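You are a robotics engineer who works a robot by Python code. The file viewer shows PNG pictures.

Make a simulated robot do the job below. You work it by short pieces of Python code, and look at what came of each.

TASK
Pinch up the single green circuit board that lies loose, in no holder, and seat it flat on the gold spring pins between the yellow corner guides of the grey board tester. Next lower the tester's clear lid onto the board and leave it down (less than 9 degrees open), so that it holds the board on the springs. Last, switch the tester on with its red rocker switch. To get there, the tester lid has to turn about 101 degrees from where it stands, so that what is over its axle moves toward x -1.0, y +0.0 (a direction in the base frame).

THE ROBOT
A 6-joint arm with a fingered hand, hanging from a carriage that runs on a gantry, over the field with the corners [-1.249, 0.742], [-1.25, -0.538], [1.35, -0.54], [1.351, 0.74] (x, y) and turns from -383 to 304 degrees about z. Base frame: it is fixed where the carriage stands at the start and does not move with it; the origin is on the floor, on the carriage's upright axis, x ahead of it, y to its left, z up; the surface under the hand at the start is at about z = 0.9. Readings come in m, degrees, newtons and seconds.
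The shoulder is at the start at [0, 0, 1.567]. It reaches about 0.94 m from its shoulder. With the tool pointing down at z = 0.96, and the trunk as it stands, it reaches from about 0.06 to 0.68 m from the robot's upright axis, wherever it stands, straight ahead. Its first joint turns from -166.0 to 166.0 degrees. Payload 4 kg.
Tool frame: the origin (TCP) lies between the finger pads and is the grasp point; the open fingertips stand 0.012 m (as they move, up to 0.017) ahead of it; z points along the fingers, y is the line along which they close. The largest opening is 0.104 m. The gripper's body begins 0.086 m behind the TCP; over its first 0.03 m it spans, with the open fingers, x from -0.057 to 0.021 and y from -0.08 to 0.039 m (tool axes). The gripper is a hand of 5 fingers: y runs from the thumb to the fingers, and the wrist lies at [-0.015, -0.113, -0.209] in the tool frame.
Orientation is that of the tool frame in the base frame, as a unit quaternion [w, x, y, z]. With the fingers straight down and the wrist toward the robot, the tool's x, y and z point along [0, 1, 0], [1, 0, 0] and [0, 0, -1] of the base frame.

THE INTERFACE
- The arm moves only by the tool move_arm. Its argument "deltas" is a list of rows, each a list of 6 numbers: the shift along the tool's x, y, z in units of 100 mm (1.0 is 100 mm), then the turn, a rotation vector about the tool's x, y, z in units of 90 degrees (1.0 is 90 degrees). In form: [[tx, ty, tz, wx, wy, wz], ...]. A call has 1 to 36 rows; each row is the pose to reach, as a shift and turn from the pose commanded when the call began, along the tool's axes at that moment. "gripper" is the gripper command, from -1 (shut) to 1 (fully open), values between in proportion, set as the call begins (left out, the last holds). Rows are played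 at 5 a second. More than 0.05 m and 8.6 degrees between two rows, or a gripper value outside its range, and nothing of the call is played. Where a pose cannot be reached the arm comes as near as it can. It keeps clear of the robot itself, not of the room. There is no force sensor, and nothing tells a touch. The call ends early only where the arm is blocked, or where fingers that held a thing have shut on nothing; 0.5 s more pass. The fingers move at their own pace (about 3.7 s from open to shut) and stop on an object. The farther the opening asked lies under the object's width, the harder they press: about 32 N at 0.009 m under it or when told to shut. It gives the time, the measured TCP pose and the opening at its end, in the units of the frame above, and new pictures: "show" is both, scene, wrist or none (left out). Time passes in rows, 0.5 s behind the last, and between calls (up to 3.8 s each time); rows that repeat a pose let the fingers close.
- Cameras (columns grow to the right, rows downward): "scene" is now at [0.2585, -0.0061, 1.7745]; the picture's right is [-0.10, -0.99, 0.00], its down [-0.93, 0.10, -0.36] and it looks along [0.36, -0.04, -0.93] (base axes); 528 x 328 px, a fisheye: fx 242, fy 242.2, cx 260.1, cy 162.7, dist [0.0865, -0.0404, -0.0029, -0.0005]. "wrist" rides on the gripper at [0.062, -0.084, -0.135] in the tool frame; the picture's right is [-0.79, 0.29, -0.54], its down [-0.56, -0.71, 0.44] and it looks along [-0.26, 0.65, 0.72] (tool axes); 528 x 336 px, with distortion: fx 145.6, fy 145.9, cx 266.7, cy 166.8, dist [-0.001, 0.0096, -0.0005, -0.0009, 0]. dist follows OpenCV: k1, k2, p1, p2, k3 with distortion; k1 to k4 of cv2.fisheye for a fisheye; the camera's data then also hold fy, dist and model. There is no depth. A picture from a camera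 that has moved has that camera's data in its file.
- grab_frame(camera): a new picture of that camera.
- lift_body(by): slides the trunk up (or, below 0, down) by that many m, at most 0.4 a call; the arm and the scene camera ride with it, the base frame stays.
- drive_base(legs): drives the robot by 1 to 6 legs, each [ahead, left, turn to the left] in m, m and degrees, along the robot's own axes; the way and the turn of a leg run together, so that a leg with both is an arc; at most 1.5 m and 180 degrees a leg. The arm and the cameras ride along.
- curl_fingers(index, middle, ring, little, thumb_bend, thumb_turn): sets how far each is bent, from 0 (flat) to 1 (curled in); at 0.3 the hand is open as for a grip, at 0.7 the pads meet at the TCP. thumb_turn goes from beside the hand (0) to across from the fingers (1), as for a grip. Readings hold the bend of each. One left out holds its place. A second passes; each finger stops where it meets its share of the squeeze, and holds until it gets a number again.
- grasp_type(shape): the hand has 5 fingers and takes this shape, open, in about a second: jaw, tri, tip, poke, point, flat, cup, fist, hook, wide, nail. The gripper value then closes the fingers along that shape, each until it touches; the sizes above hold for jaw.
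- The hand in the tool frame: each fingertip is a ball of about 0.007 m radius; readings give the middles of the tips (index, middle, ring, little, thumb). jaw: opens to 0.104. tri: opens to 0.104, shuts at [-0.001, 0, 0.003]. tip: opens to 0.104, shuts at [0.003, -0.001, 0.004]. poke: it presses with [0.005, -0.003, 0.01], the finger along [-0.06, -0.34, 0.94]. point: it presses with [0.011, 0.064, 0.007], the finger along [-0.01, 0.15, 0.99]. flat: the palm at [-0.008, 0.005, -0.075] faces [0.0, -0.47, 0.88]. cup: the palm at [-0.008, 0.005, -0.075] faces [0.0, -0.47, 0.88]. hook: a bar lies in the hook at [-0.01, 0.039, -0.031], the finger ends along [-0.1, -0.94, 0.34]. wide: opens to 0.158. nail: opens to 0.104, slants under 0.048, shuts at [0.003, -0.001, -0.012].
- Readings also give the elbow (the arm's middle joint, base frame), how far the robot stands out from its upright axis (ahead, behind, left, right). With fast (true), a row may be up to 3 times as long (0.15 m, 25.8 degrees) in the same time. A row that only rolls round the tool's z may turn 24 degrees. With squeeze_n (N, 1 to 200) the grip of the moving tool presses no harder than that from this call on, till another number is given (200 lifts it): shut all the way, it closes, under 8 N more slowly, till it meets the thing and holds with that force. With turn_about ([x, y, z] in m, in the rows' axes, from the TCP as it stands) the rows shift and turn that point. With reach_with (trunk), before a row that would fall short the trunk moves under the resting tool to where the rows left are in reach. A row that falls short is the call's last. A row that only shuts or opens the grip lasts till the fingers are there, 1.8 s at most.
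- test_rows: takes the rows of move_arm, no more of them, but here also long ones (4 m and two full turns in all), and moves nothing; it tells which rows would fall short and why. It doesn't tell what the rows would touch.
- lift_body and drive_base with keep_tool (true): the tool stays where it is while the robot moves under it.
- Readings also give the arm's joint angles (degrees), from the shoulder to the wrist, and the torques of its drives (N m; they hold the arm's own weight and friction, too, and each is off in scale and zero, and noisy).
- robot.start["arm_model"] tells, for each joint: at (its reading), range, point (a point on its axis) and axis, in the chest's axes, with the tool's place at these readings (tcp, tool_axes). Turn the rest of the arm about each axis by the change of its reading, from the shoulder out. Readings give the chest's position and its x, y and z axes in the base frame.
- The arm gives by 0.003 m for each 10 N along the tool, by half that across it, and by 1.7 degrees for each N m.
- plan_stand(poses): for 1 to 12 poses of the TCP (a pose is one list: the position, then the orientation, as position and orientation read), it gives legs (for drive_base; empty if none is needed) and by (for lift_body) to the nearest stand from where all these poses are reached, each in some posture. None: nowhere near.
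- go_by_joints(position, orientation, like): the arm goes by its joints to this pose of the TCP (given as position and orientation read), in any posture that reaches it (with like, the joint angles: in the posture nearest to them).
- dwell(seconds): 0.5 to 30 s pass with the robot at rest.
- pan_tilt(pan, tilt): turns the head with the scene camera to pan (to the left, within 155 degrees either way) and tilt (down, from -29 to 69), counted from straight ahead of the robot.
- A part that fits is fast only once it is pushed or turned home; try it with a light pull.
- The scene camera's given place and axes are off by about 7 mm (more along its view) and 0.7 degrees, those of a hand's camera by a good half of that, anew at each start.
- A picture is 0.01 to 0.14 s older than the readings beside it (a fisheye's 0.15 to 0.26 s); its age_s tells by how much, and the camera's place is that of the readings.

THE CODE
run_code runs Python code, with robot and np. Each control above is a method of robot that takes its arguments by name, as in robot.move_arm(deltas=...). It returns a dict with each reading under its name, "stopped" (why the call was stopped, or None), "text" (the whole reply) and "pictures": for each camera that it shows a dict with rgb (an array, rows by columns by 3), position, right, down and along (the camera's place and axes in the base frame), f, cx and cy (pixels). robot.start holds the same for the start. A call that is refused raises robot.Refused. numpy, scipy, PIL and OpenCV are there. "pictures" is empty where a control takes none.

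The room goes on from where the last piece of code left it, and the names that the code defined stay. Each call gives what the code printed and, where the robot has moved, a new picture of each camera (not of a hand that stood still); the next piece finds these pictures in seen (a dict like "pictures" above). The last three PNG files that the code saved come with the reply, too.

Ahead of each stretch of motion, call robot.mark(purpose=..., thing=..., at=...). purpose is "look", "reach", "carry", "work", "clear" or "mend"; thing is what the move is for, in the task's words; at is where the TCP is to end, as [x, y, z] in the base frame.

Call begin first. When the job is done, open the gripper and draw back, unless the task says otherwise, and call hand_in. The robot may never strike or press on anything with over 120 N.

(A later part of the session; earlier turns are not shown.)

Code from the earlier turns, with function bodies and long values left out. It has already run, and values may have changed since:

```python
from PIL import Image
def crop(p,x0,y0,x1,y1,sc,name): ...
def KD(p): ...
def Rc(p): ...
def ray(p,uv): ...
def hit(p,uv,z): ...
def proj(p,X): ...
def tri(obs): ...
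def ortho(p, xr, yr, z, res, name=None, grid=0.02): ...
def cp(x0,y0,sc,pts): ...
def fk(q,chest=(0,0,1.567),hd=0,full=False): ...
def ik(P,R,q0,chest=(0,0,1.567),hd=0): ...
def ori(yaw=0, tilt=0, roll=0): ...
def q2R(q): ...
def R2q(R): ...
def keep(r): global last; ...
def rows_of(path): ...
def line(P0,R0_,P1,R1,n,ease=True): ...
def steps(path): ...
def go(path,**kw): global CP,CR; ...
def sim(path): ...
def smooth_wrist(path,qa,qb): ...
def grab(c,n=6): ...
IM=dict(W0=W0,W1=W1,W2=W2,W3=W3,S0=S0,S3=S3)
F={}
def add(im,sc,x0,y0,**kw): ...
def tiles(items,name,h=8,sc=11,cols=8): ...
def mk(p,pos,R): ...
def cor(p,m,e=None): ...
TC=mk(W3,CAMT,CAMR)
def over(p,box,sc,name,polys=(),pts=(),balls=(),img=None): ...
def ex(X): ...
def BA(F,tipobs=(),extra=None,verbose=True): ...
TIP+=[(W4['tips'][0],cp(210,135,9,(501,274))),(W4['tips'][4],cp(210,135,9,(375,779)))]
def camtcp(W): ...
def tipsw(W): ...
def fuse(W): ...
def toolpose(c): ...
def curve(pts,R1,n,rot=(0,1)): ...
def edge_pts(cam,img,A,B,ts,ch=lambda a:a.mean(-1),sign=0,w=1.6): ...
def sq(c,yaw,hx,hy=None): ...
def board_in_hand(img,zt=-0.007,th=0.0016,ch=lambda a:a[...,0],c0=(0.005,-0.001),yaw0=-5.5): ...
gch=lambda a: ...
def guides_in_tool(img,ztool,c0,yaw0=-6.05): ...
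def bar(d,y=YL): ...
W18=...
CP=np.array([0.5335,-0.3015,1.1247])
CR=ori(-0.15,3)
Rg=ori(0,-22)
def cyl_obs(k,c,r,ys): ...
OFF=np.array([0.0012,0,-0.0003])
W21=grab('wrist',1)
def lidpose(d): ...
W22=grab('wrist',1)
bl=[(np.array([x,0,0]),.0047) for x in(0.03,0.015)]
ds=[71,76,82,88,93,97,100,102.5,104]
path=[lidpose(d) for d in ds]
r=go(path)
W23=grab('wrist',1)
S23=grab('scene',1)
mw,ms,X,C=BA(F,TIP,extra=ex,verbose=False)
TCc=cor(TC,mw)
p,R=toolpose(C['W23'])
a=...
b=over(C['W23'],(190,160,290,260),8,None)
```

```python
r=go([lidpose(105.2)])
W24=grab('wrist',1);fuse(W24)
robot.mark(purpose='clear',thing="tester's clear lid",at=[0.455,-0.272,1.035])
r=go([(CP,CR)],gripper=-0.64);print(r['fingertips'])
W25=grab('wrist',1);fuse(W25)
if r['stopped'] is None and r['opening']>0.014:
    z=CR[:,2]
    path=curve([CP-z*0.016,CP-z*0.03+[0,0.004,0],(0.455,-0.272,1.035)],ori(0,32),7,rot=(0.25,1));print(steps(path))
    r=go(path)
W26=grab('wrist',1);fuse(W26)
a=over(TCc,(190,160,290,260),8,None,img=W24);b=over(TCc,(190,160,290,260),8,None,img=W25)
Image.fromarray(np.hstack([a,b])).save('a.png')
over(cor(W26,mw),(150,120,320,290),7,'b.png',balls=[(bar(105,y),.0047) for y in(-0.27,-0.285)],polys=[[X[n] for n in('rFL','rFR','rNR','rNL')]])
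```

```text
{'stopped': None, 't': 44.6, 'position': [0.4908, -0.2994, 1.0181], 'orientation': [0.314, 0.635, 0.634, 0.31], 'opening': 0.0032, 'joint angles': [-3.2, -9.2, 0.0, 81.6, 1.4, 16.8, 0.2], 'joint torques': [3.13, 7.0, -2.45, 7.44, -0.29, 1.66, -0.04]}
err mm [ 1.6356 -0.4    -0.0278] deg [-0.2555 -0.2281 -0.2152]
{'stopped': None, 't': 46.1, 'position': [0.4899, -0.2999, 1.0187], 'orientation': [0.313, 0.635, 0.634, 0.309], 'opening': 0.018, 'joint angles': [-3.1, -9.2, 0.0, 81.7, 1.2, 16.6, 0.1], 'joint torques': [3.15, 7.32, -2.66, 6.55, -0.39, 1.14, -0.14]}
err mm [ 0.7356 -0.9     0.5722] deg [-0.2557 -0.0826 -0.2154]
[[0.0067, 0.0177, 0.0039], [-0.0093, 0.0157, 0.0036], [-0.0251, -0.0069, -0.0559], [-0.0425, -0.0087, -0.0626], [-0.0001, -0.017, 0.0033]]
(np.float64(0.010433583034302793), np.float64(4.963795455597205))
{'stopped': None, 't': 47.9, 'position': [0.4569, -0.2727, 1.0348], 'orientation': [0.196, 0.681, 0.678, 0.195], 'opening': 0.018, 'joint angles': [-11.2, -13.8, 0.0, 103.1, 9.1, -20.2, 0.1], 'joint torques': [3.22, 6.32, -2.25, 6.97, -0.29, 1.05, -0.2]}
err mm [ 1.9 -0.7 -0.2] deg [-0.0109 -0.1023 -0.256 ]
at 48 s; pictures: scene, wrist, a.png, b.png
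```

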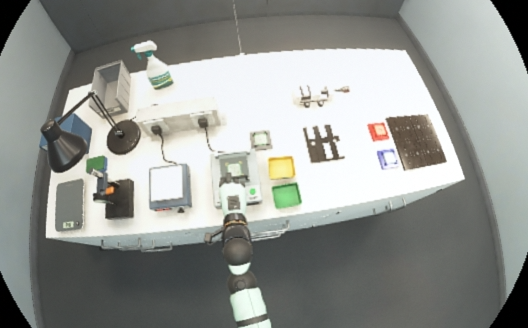

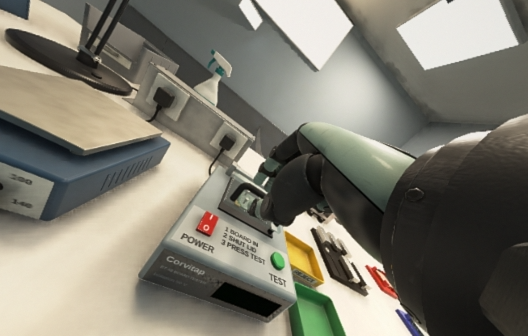

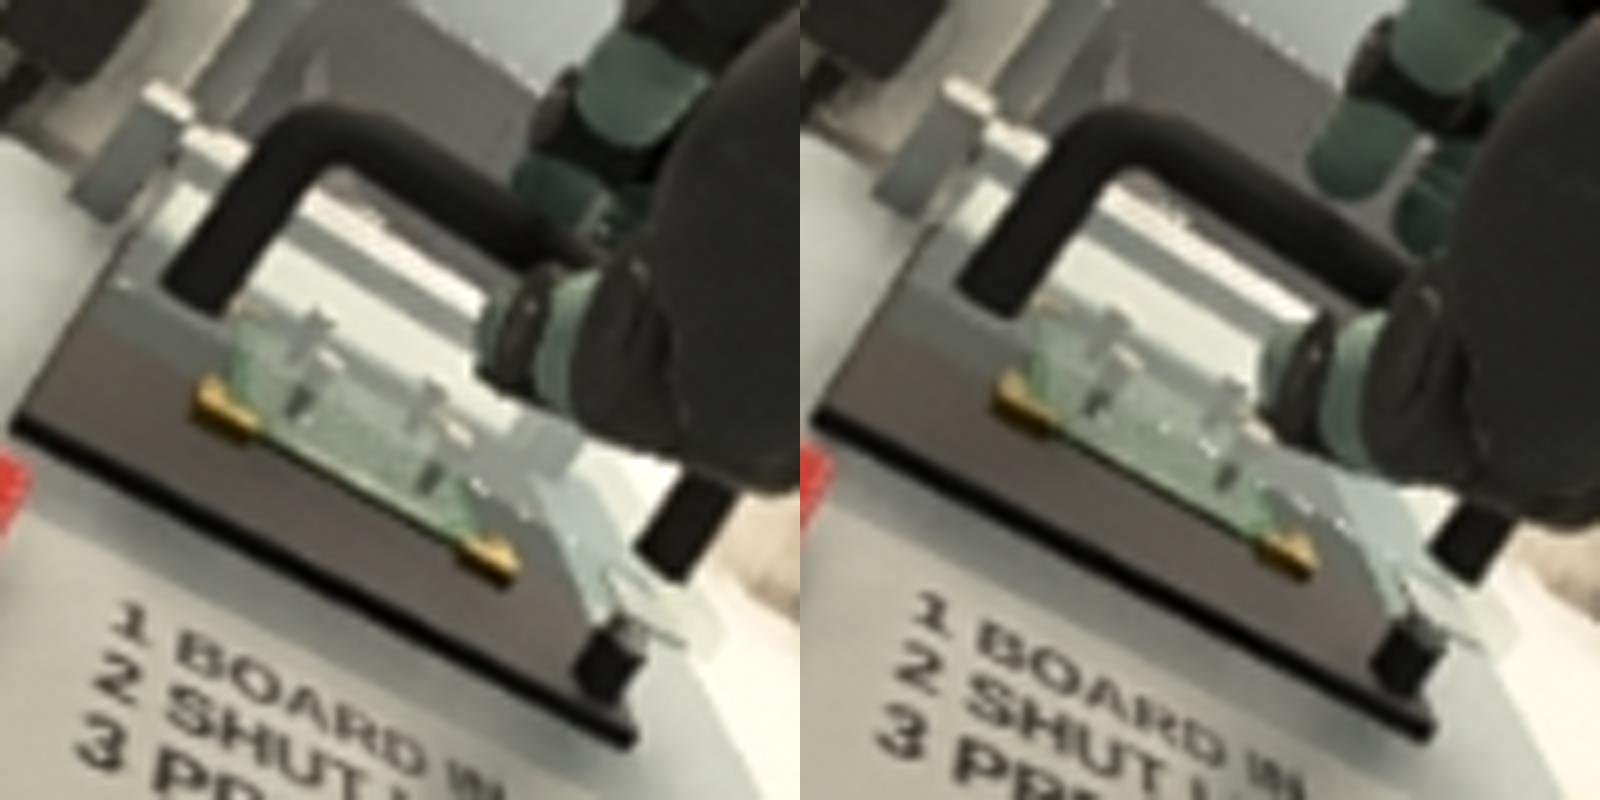

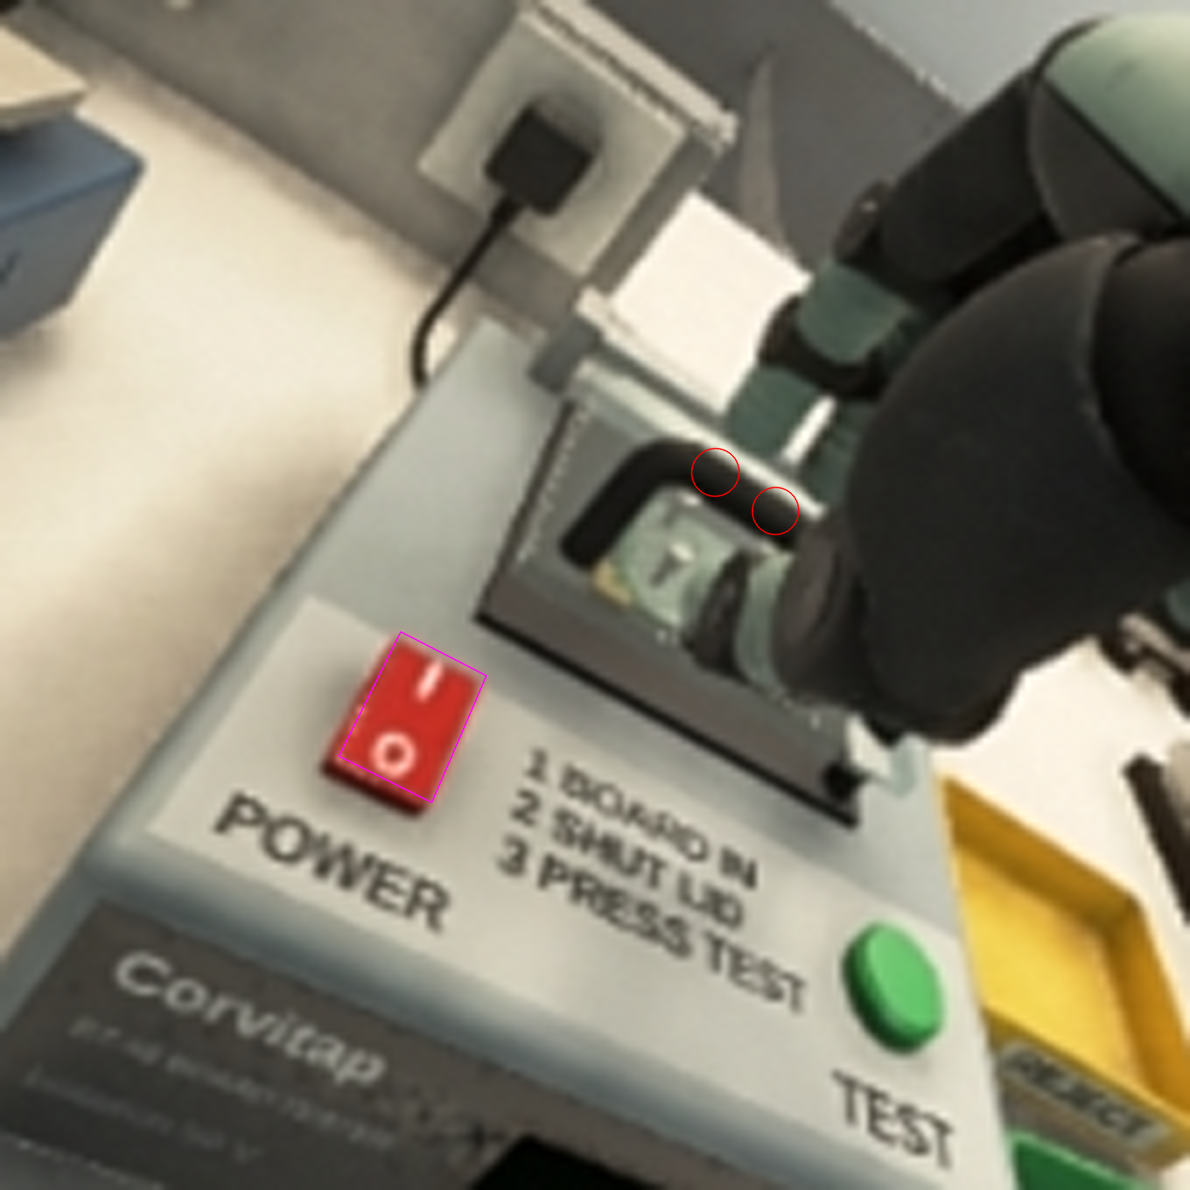

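```python
SW=np.array([0.4568,-0.2448,0.9727])
robot.mark(purpose='reach',thing='red rocker switch',at=[0.455,-0.250,0.992])
r=keep(robot.grasp_type(shape='poke'));print(r['fingertips'],r['bend'])
tip=np.array(r['fingertips'][0]);Rs=ori(0,28);OFF=np.array([-0.0012,0.0008,0])
P=SW+[0,0,0.0068+0.010]-Rs@tip+OFF;print(P)
if np.linalg.norm(tip-[0.0054,-0.0006,0.0034])<0.008:
    path=curve([CP+(P-CP)*[.8,.8,.45],P],Rs,6);print(steps(path))
    r=go(path);print(r['fingertips'])
W27=grab('wrist',1);fuse(W27);tw=W27['ft']+W27['fR']@W27['tips'][0];print('tip',tw)
over(cor(W27,mw),(190,110,330,260),8,'a.png',balls=[(tw,.0068)],polys=[[X[n] for n in('rFL','rFR','rNR','rNL')]],pts=[[tw[0],tw[1],0.9727]])
```

```text
{'stopped': None, 't': 49.5, 'position': [0.457, -0.2731, 1.035], 'orientation': [0.196, 0.681, 0.678, 0.195], 'opening': 0.0, 'joint angles': [-11.1, -13.8, 0.0, 103.1, 9.1, -20.1, 0.1], 'joint torques': [2.96, 5.7, -2.47, 7.4, -0.41, 0.97, -0.15]}
[[0.0061, 0.0028, 0.0037], [-0.0099, -0.0042, -0.0426], [-0.0257, -0.0068, -0.0513], [-0.0413, -0.0097, -0.0548], [0.0115, -0.0003, -0.0365]] [0.7, 0.91, 0.93, 0.91, 1.0, 0.94]
[ 0.4514 -0.2501  0.9915]
(np.float64(0.010168833140000987), np.float64(0.8444444444444449))
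{'stopped': None, 't': 51.2, 'position': [0.4512, -0.251, 0.9917], 'orientation': [0.172, 0.687, 0.686, 0.168], 'opening': 0.0, 'joint angles': [-17.1, -11.8, 0.0, 96.3, 14.6, -19.9, 1.2], 'joint torques': [3.88, 7.06, -2.63, 6.98, -0.4, 1.01, -0.03]}
err mm [-0.1907 -0.9     0.2476] deg [-0.2948  0.1829 -0.157 ]
[[0.0052, -0.0012, 0.0029], [-0.0099, -0.0037, -0.0474], [-0.0266, -0.0073, -0.0546], [-0.042, -0.0103, -0.0619], [0.0054, -0.0044, -0.0409]]
tip [ 0.4518 -0.2456  0.9881]
at 51 s; pictures: scene, wrist, a.png
```

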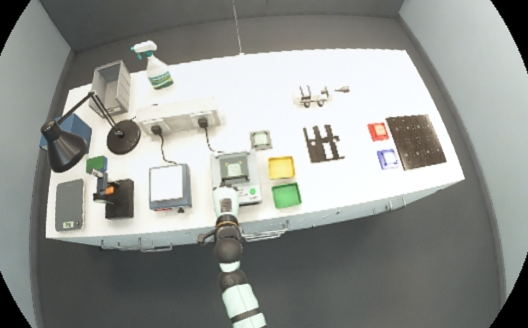

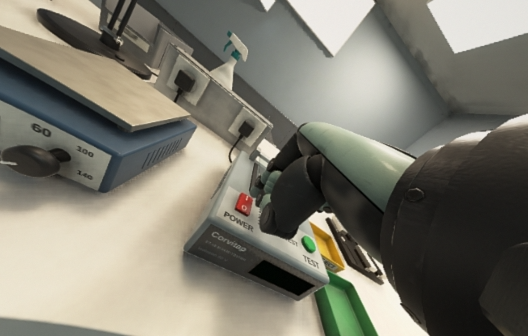

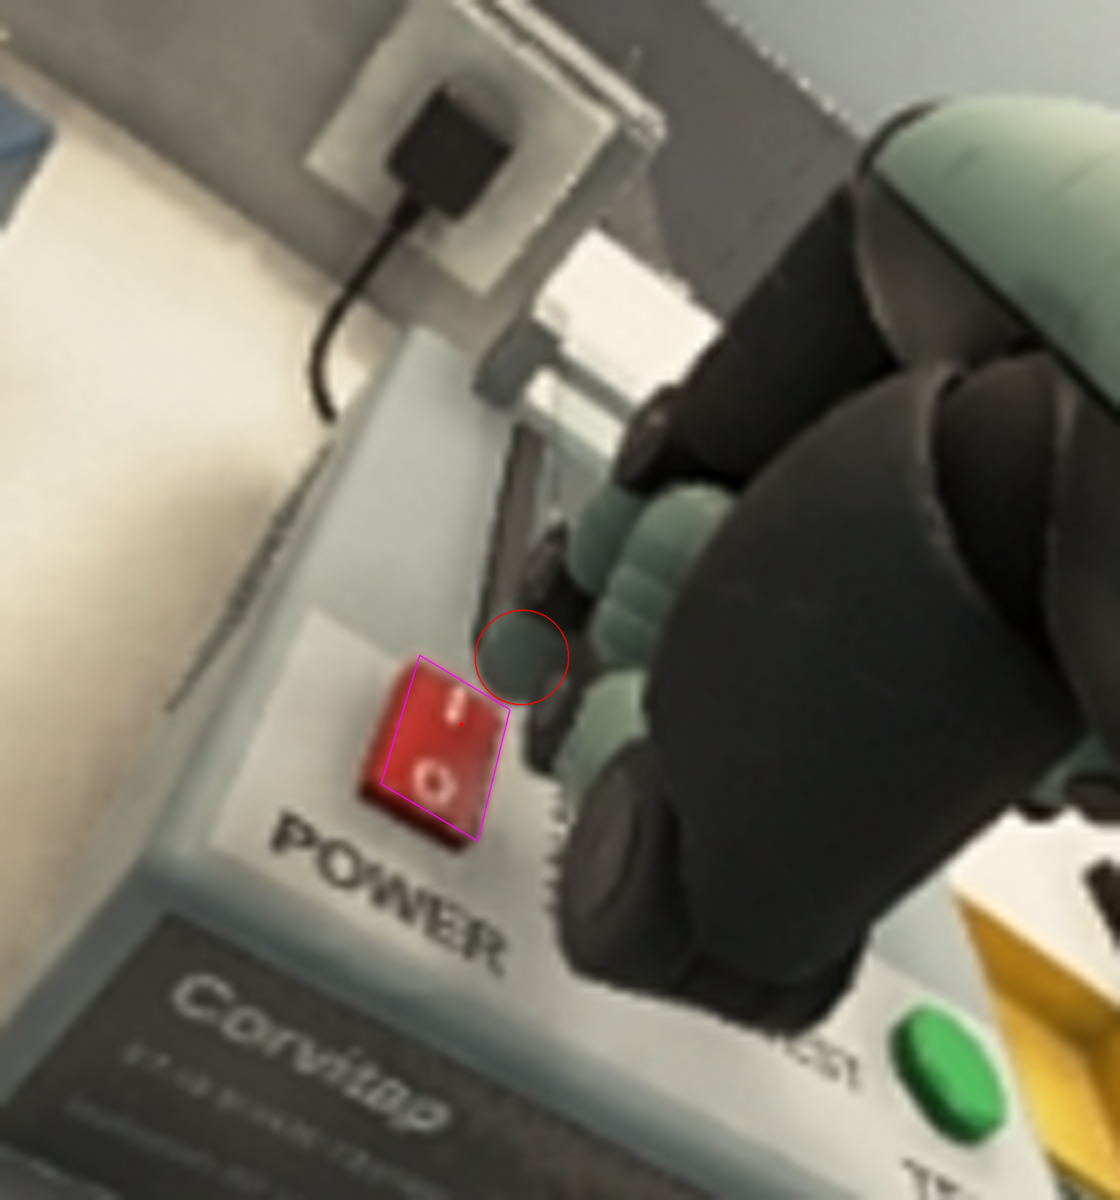

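```python
P=CP+np.array([0.0047,0.0013,-0.0131])
robot.mark(purpose='work',thing='red rocker switch',at=P.tolist())
r=go([(CP+(P-CP)*np.array(u),CR) for u in([.6,.6,.2],[1,1,.5],[1,1,.72],[1,1,.88],[1,1,1])]);print(r['fingertips'])
W28=grab('wrist',1);fuse(W28);tw=W28['ft']+W28['fR']@W28['tips'][0];print('tip',tw)
a=over(TCc,(190,150,330,310),5.5,None,img=W27);b=over(TCc,(190,150,330,310),5.5,None,img=W28)
Image.fromarray(np.hstack([a,b])).save('a.png')
```

```text
{'stopped': None, 't': 52.6, 'position': [0.4551, -0.2492, 0.9778], 'orientation': [0.172, 0.687, 0.686, 0.169], 'opening': 0.0, 'joint angles': [-17.0, -10.6, 0.0, 92.9, 14.3, -17.7, 1.8], 'joint torques': [2.96, 6.66, -2.2, 7.16, -0.39, 0.94, -0.17]}
err mm [-0.9907 -0.4    -0.5524] deg [-0.2162  0.1043 -0.1374]
[[0.005, 0.0003, 0.0028], [-0.0099, -0.0037, -0.0474], [-0.0266, -0.0073, -0.0546], [-0.042, -0.0103, -0.0619], [0.0054, -0.0044, -0.0409]]
tip [ 0.4568 -0.2444  0.9755]
at 53 s; pictures: scene, wrist, a.png
```

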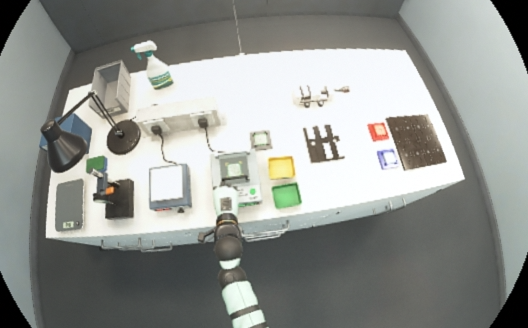

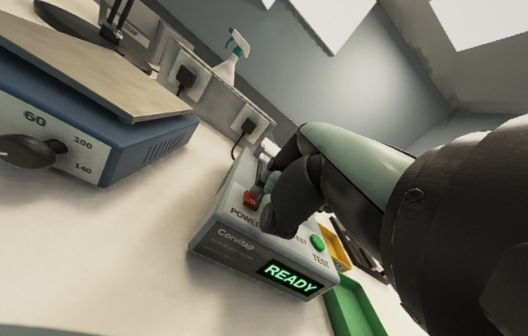

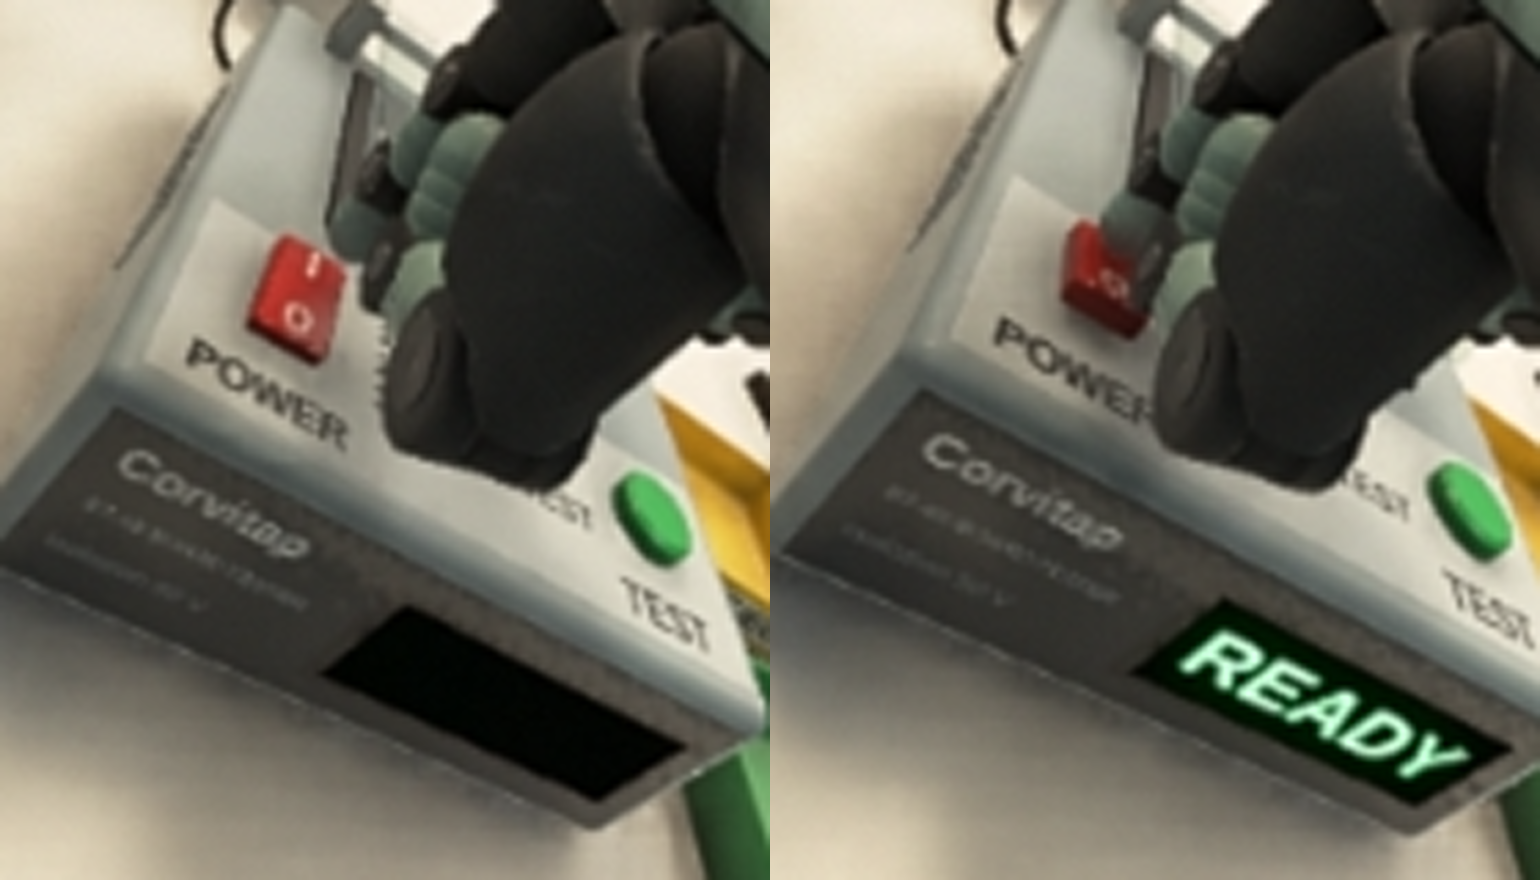

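```python
robot.mark(purpose='clear',thing='red rocker switch',at=[0.41,-0.27,1.11])
path=curve([CP+[0,0,0.025],CP+[-0.015,-0.007,0.075],(0.41,-0.27,1.11)],ori(0,15),7,rot=(0.2,1));print(steps(path))
r=go(path)
r=keep(robot.grasp_type(shape='jaw'))
W29=grab('wrist',1);fuse(W29);S29=grab('scene',1)
over(cor(W29,mw),(150,120,320,300),6,'a.png',balls=[(bar(105,y),.0047) for y in(-0.27,-0.3)])
a=ortho(C['S3'],(0.3,1.15),(-1.15,0.6),0.9,0.0012,None,0);b=ortho(cor(S29,ms),(0.3,1.15),(-1.15,0.6),0.9,0.0012,None,0)
Image.fromarray(np.vstack([a,b])).save('b.png')
crop(S29,190,120,290,230,9,'c.png')
```

```text
(np.float64(0.026718600926614978), np.float64(3.0036443148688052))
{'stopped': None, 't': 54.5, 'position': [0.4078, -0.2703, 1.1096], 'orientation': [0.092, 0.702, 0.7, 0.092], 'opening': 0.0, 'joint angles': [-15.6, -12.1, 0.0, 125.3, 21.9, -60.1, -10.7], 'joint torques': [2.94, 6.7, -2.47, 6.59, -0.59, 0.82, -0.16]}
err mm [-2.2 -0.3 -0.4] deg [ 0.0212  0.0463 -0.1607]
{'stopped': None, 't': 55.4, 'position': [0.4079, -0.2702, 1.1097], 'orientation': [0.092, 0.702, 0.701, 0.091], 'opening': 0.0951, 'joint angles': [-15.7, -12.1, 0.0, 125.3, 22.0, -60.2, -10.9], 'joint torques': [3.05, 6.29, -2.92, 7.27, -0.52, 0.94, -0.18]}
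at 55 s; pictures: scene, wrist, a.png, b.png, c.png
```

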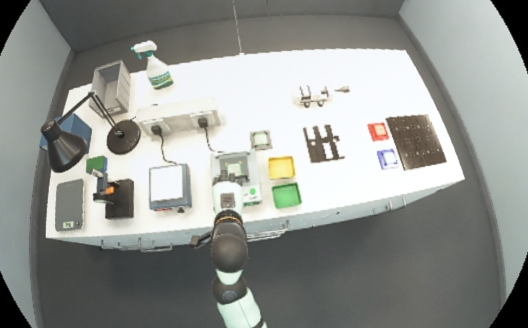

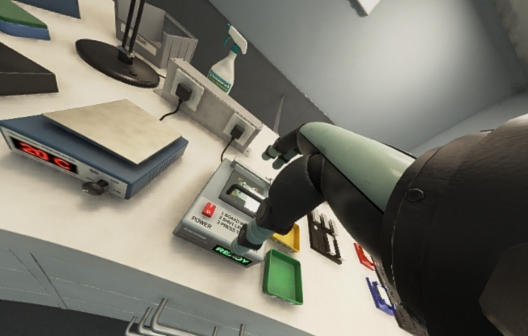

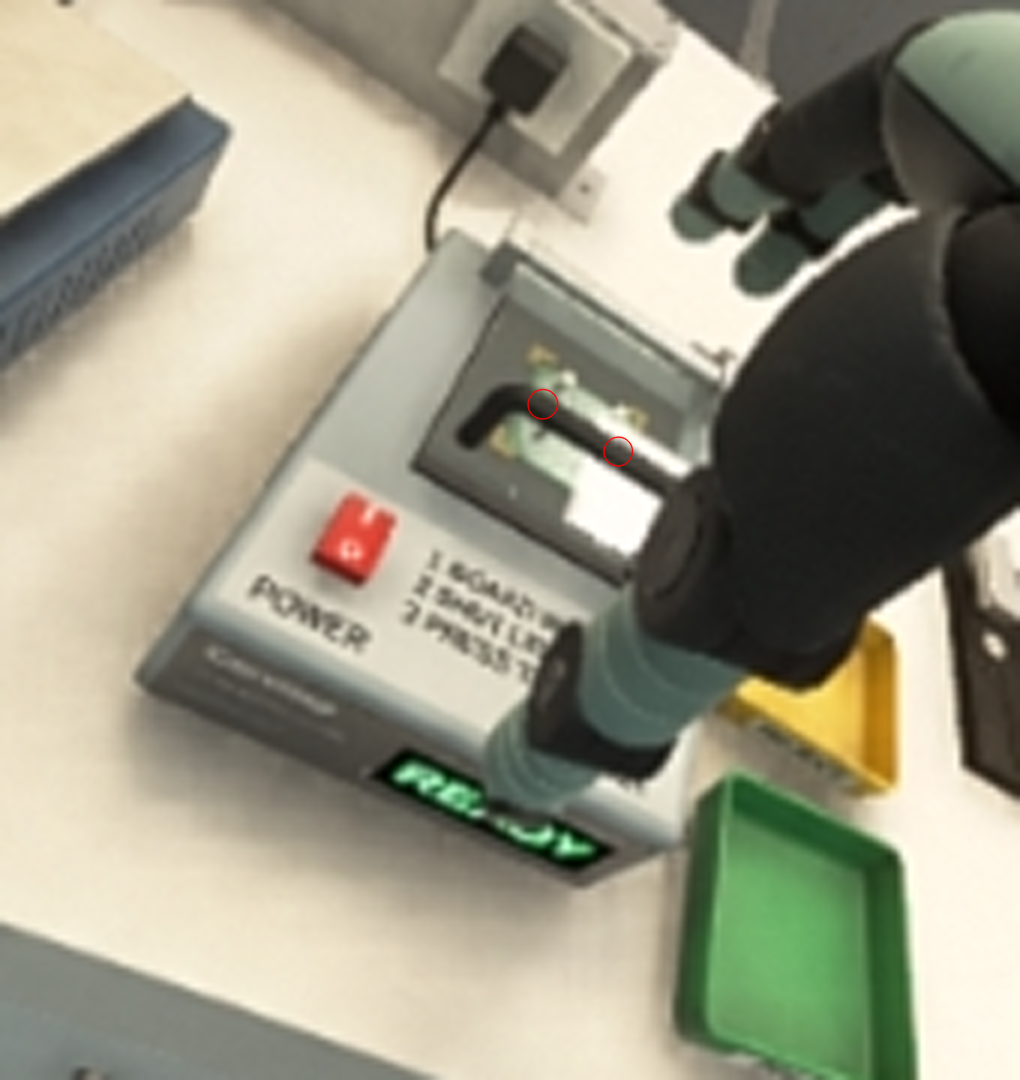

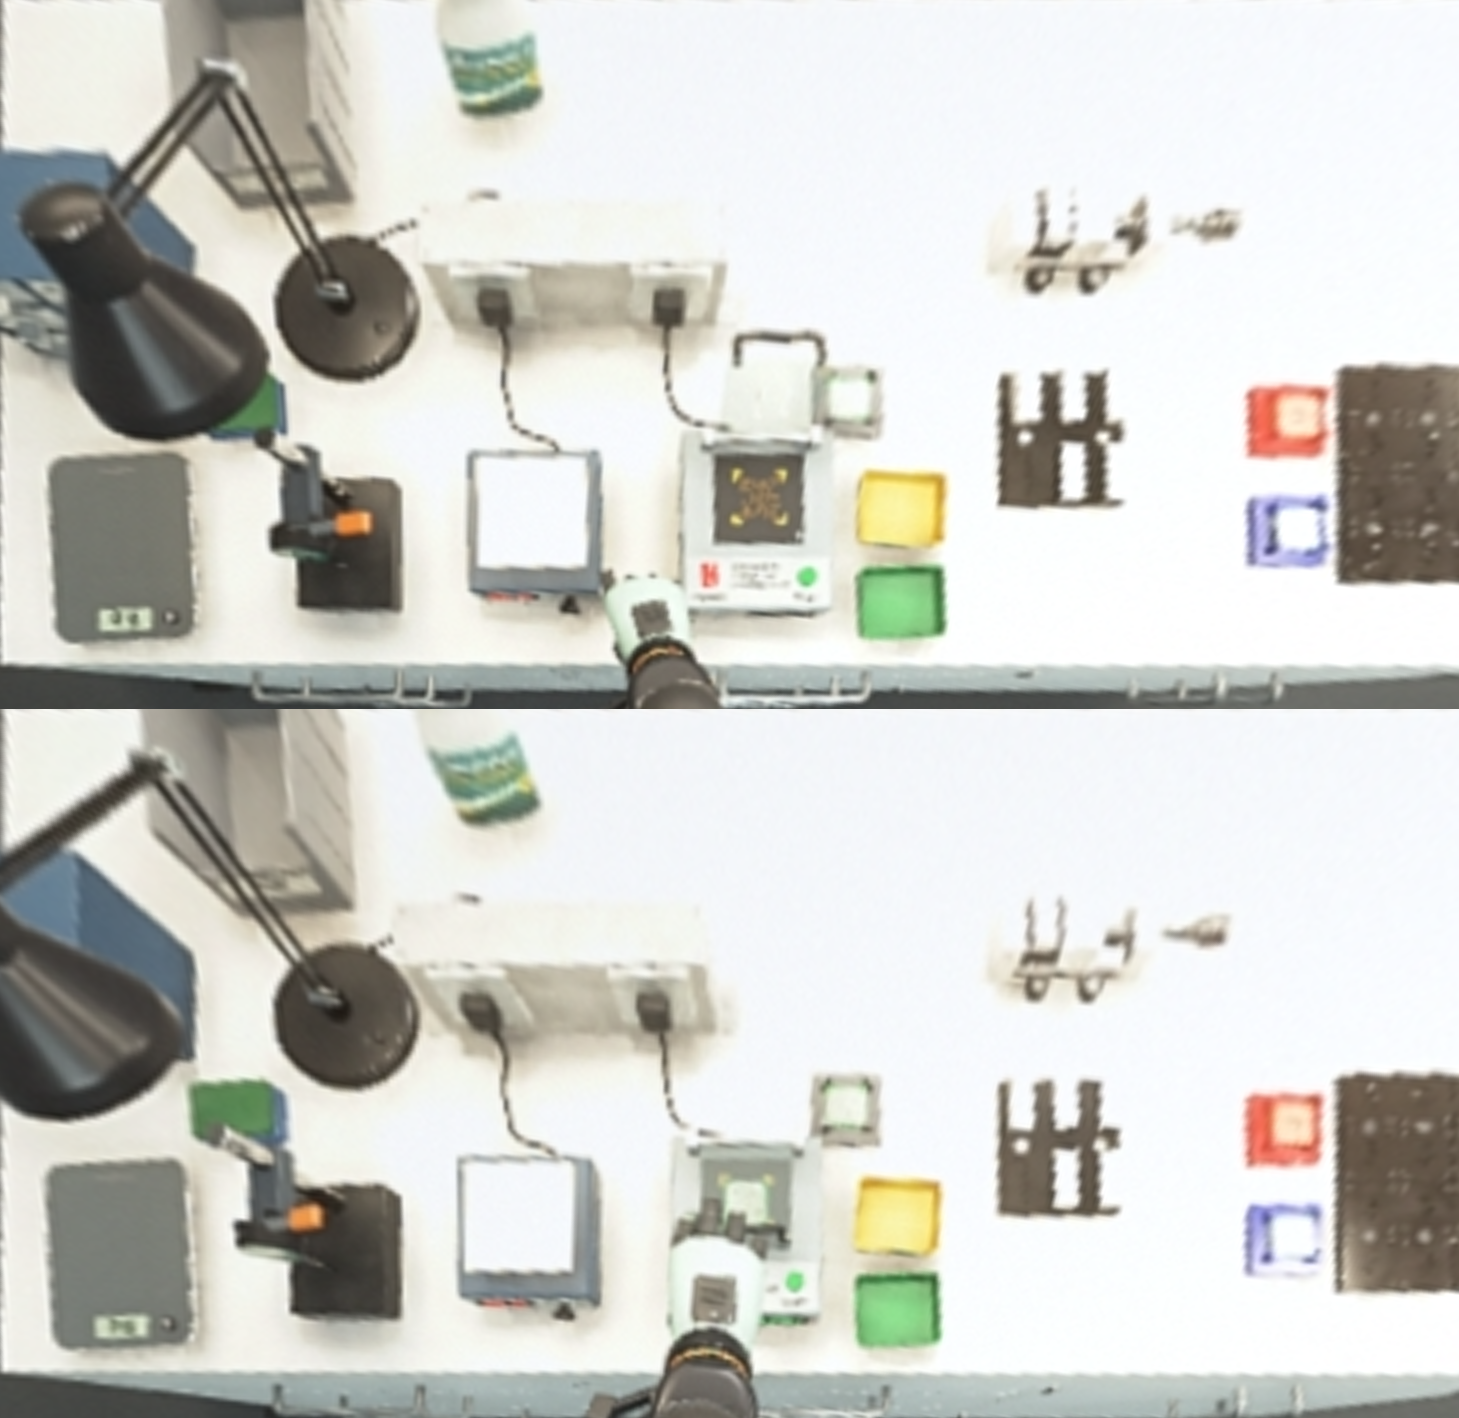

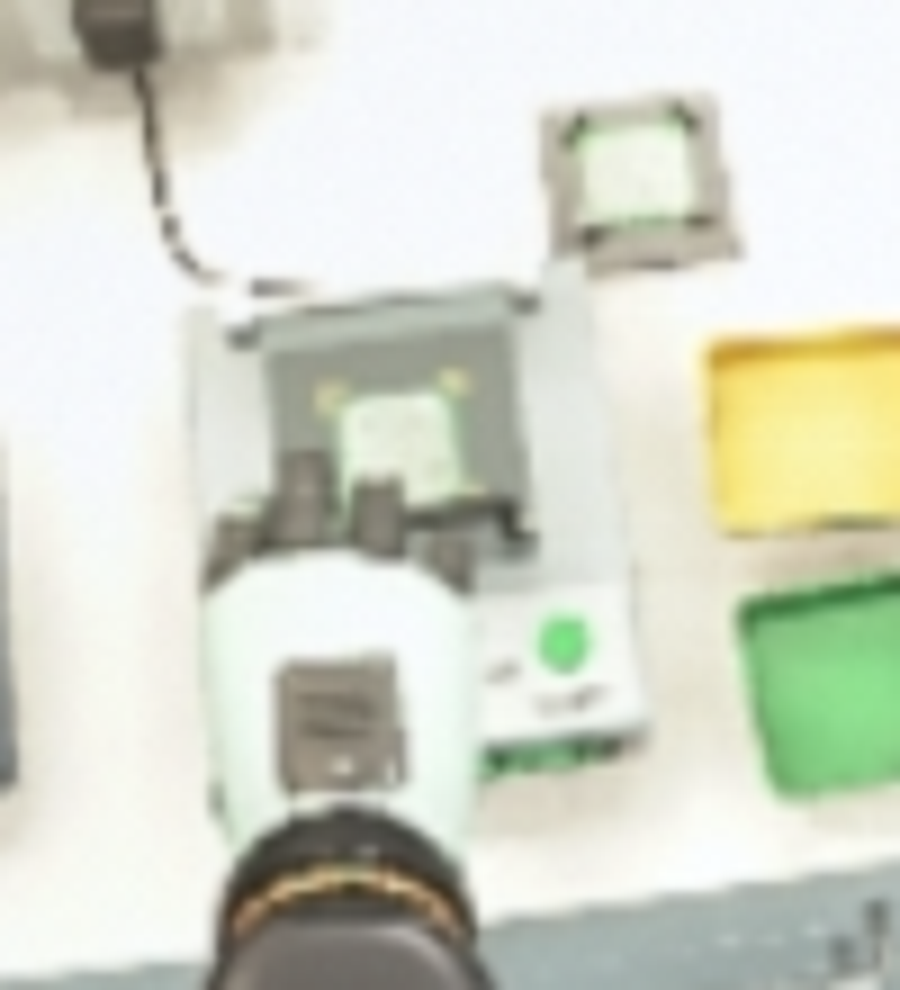

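Request:
hand_in()

```text
Handed in.
```

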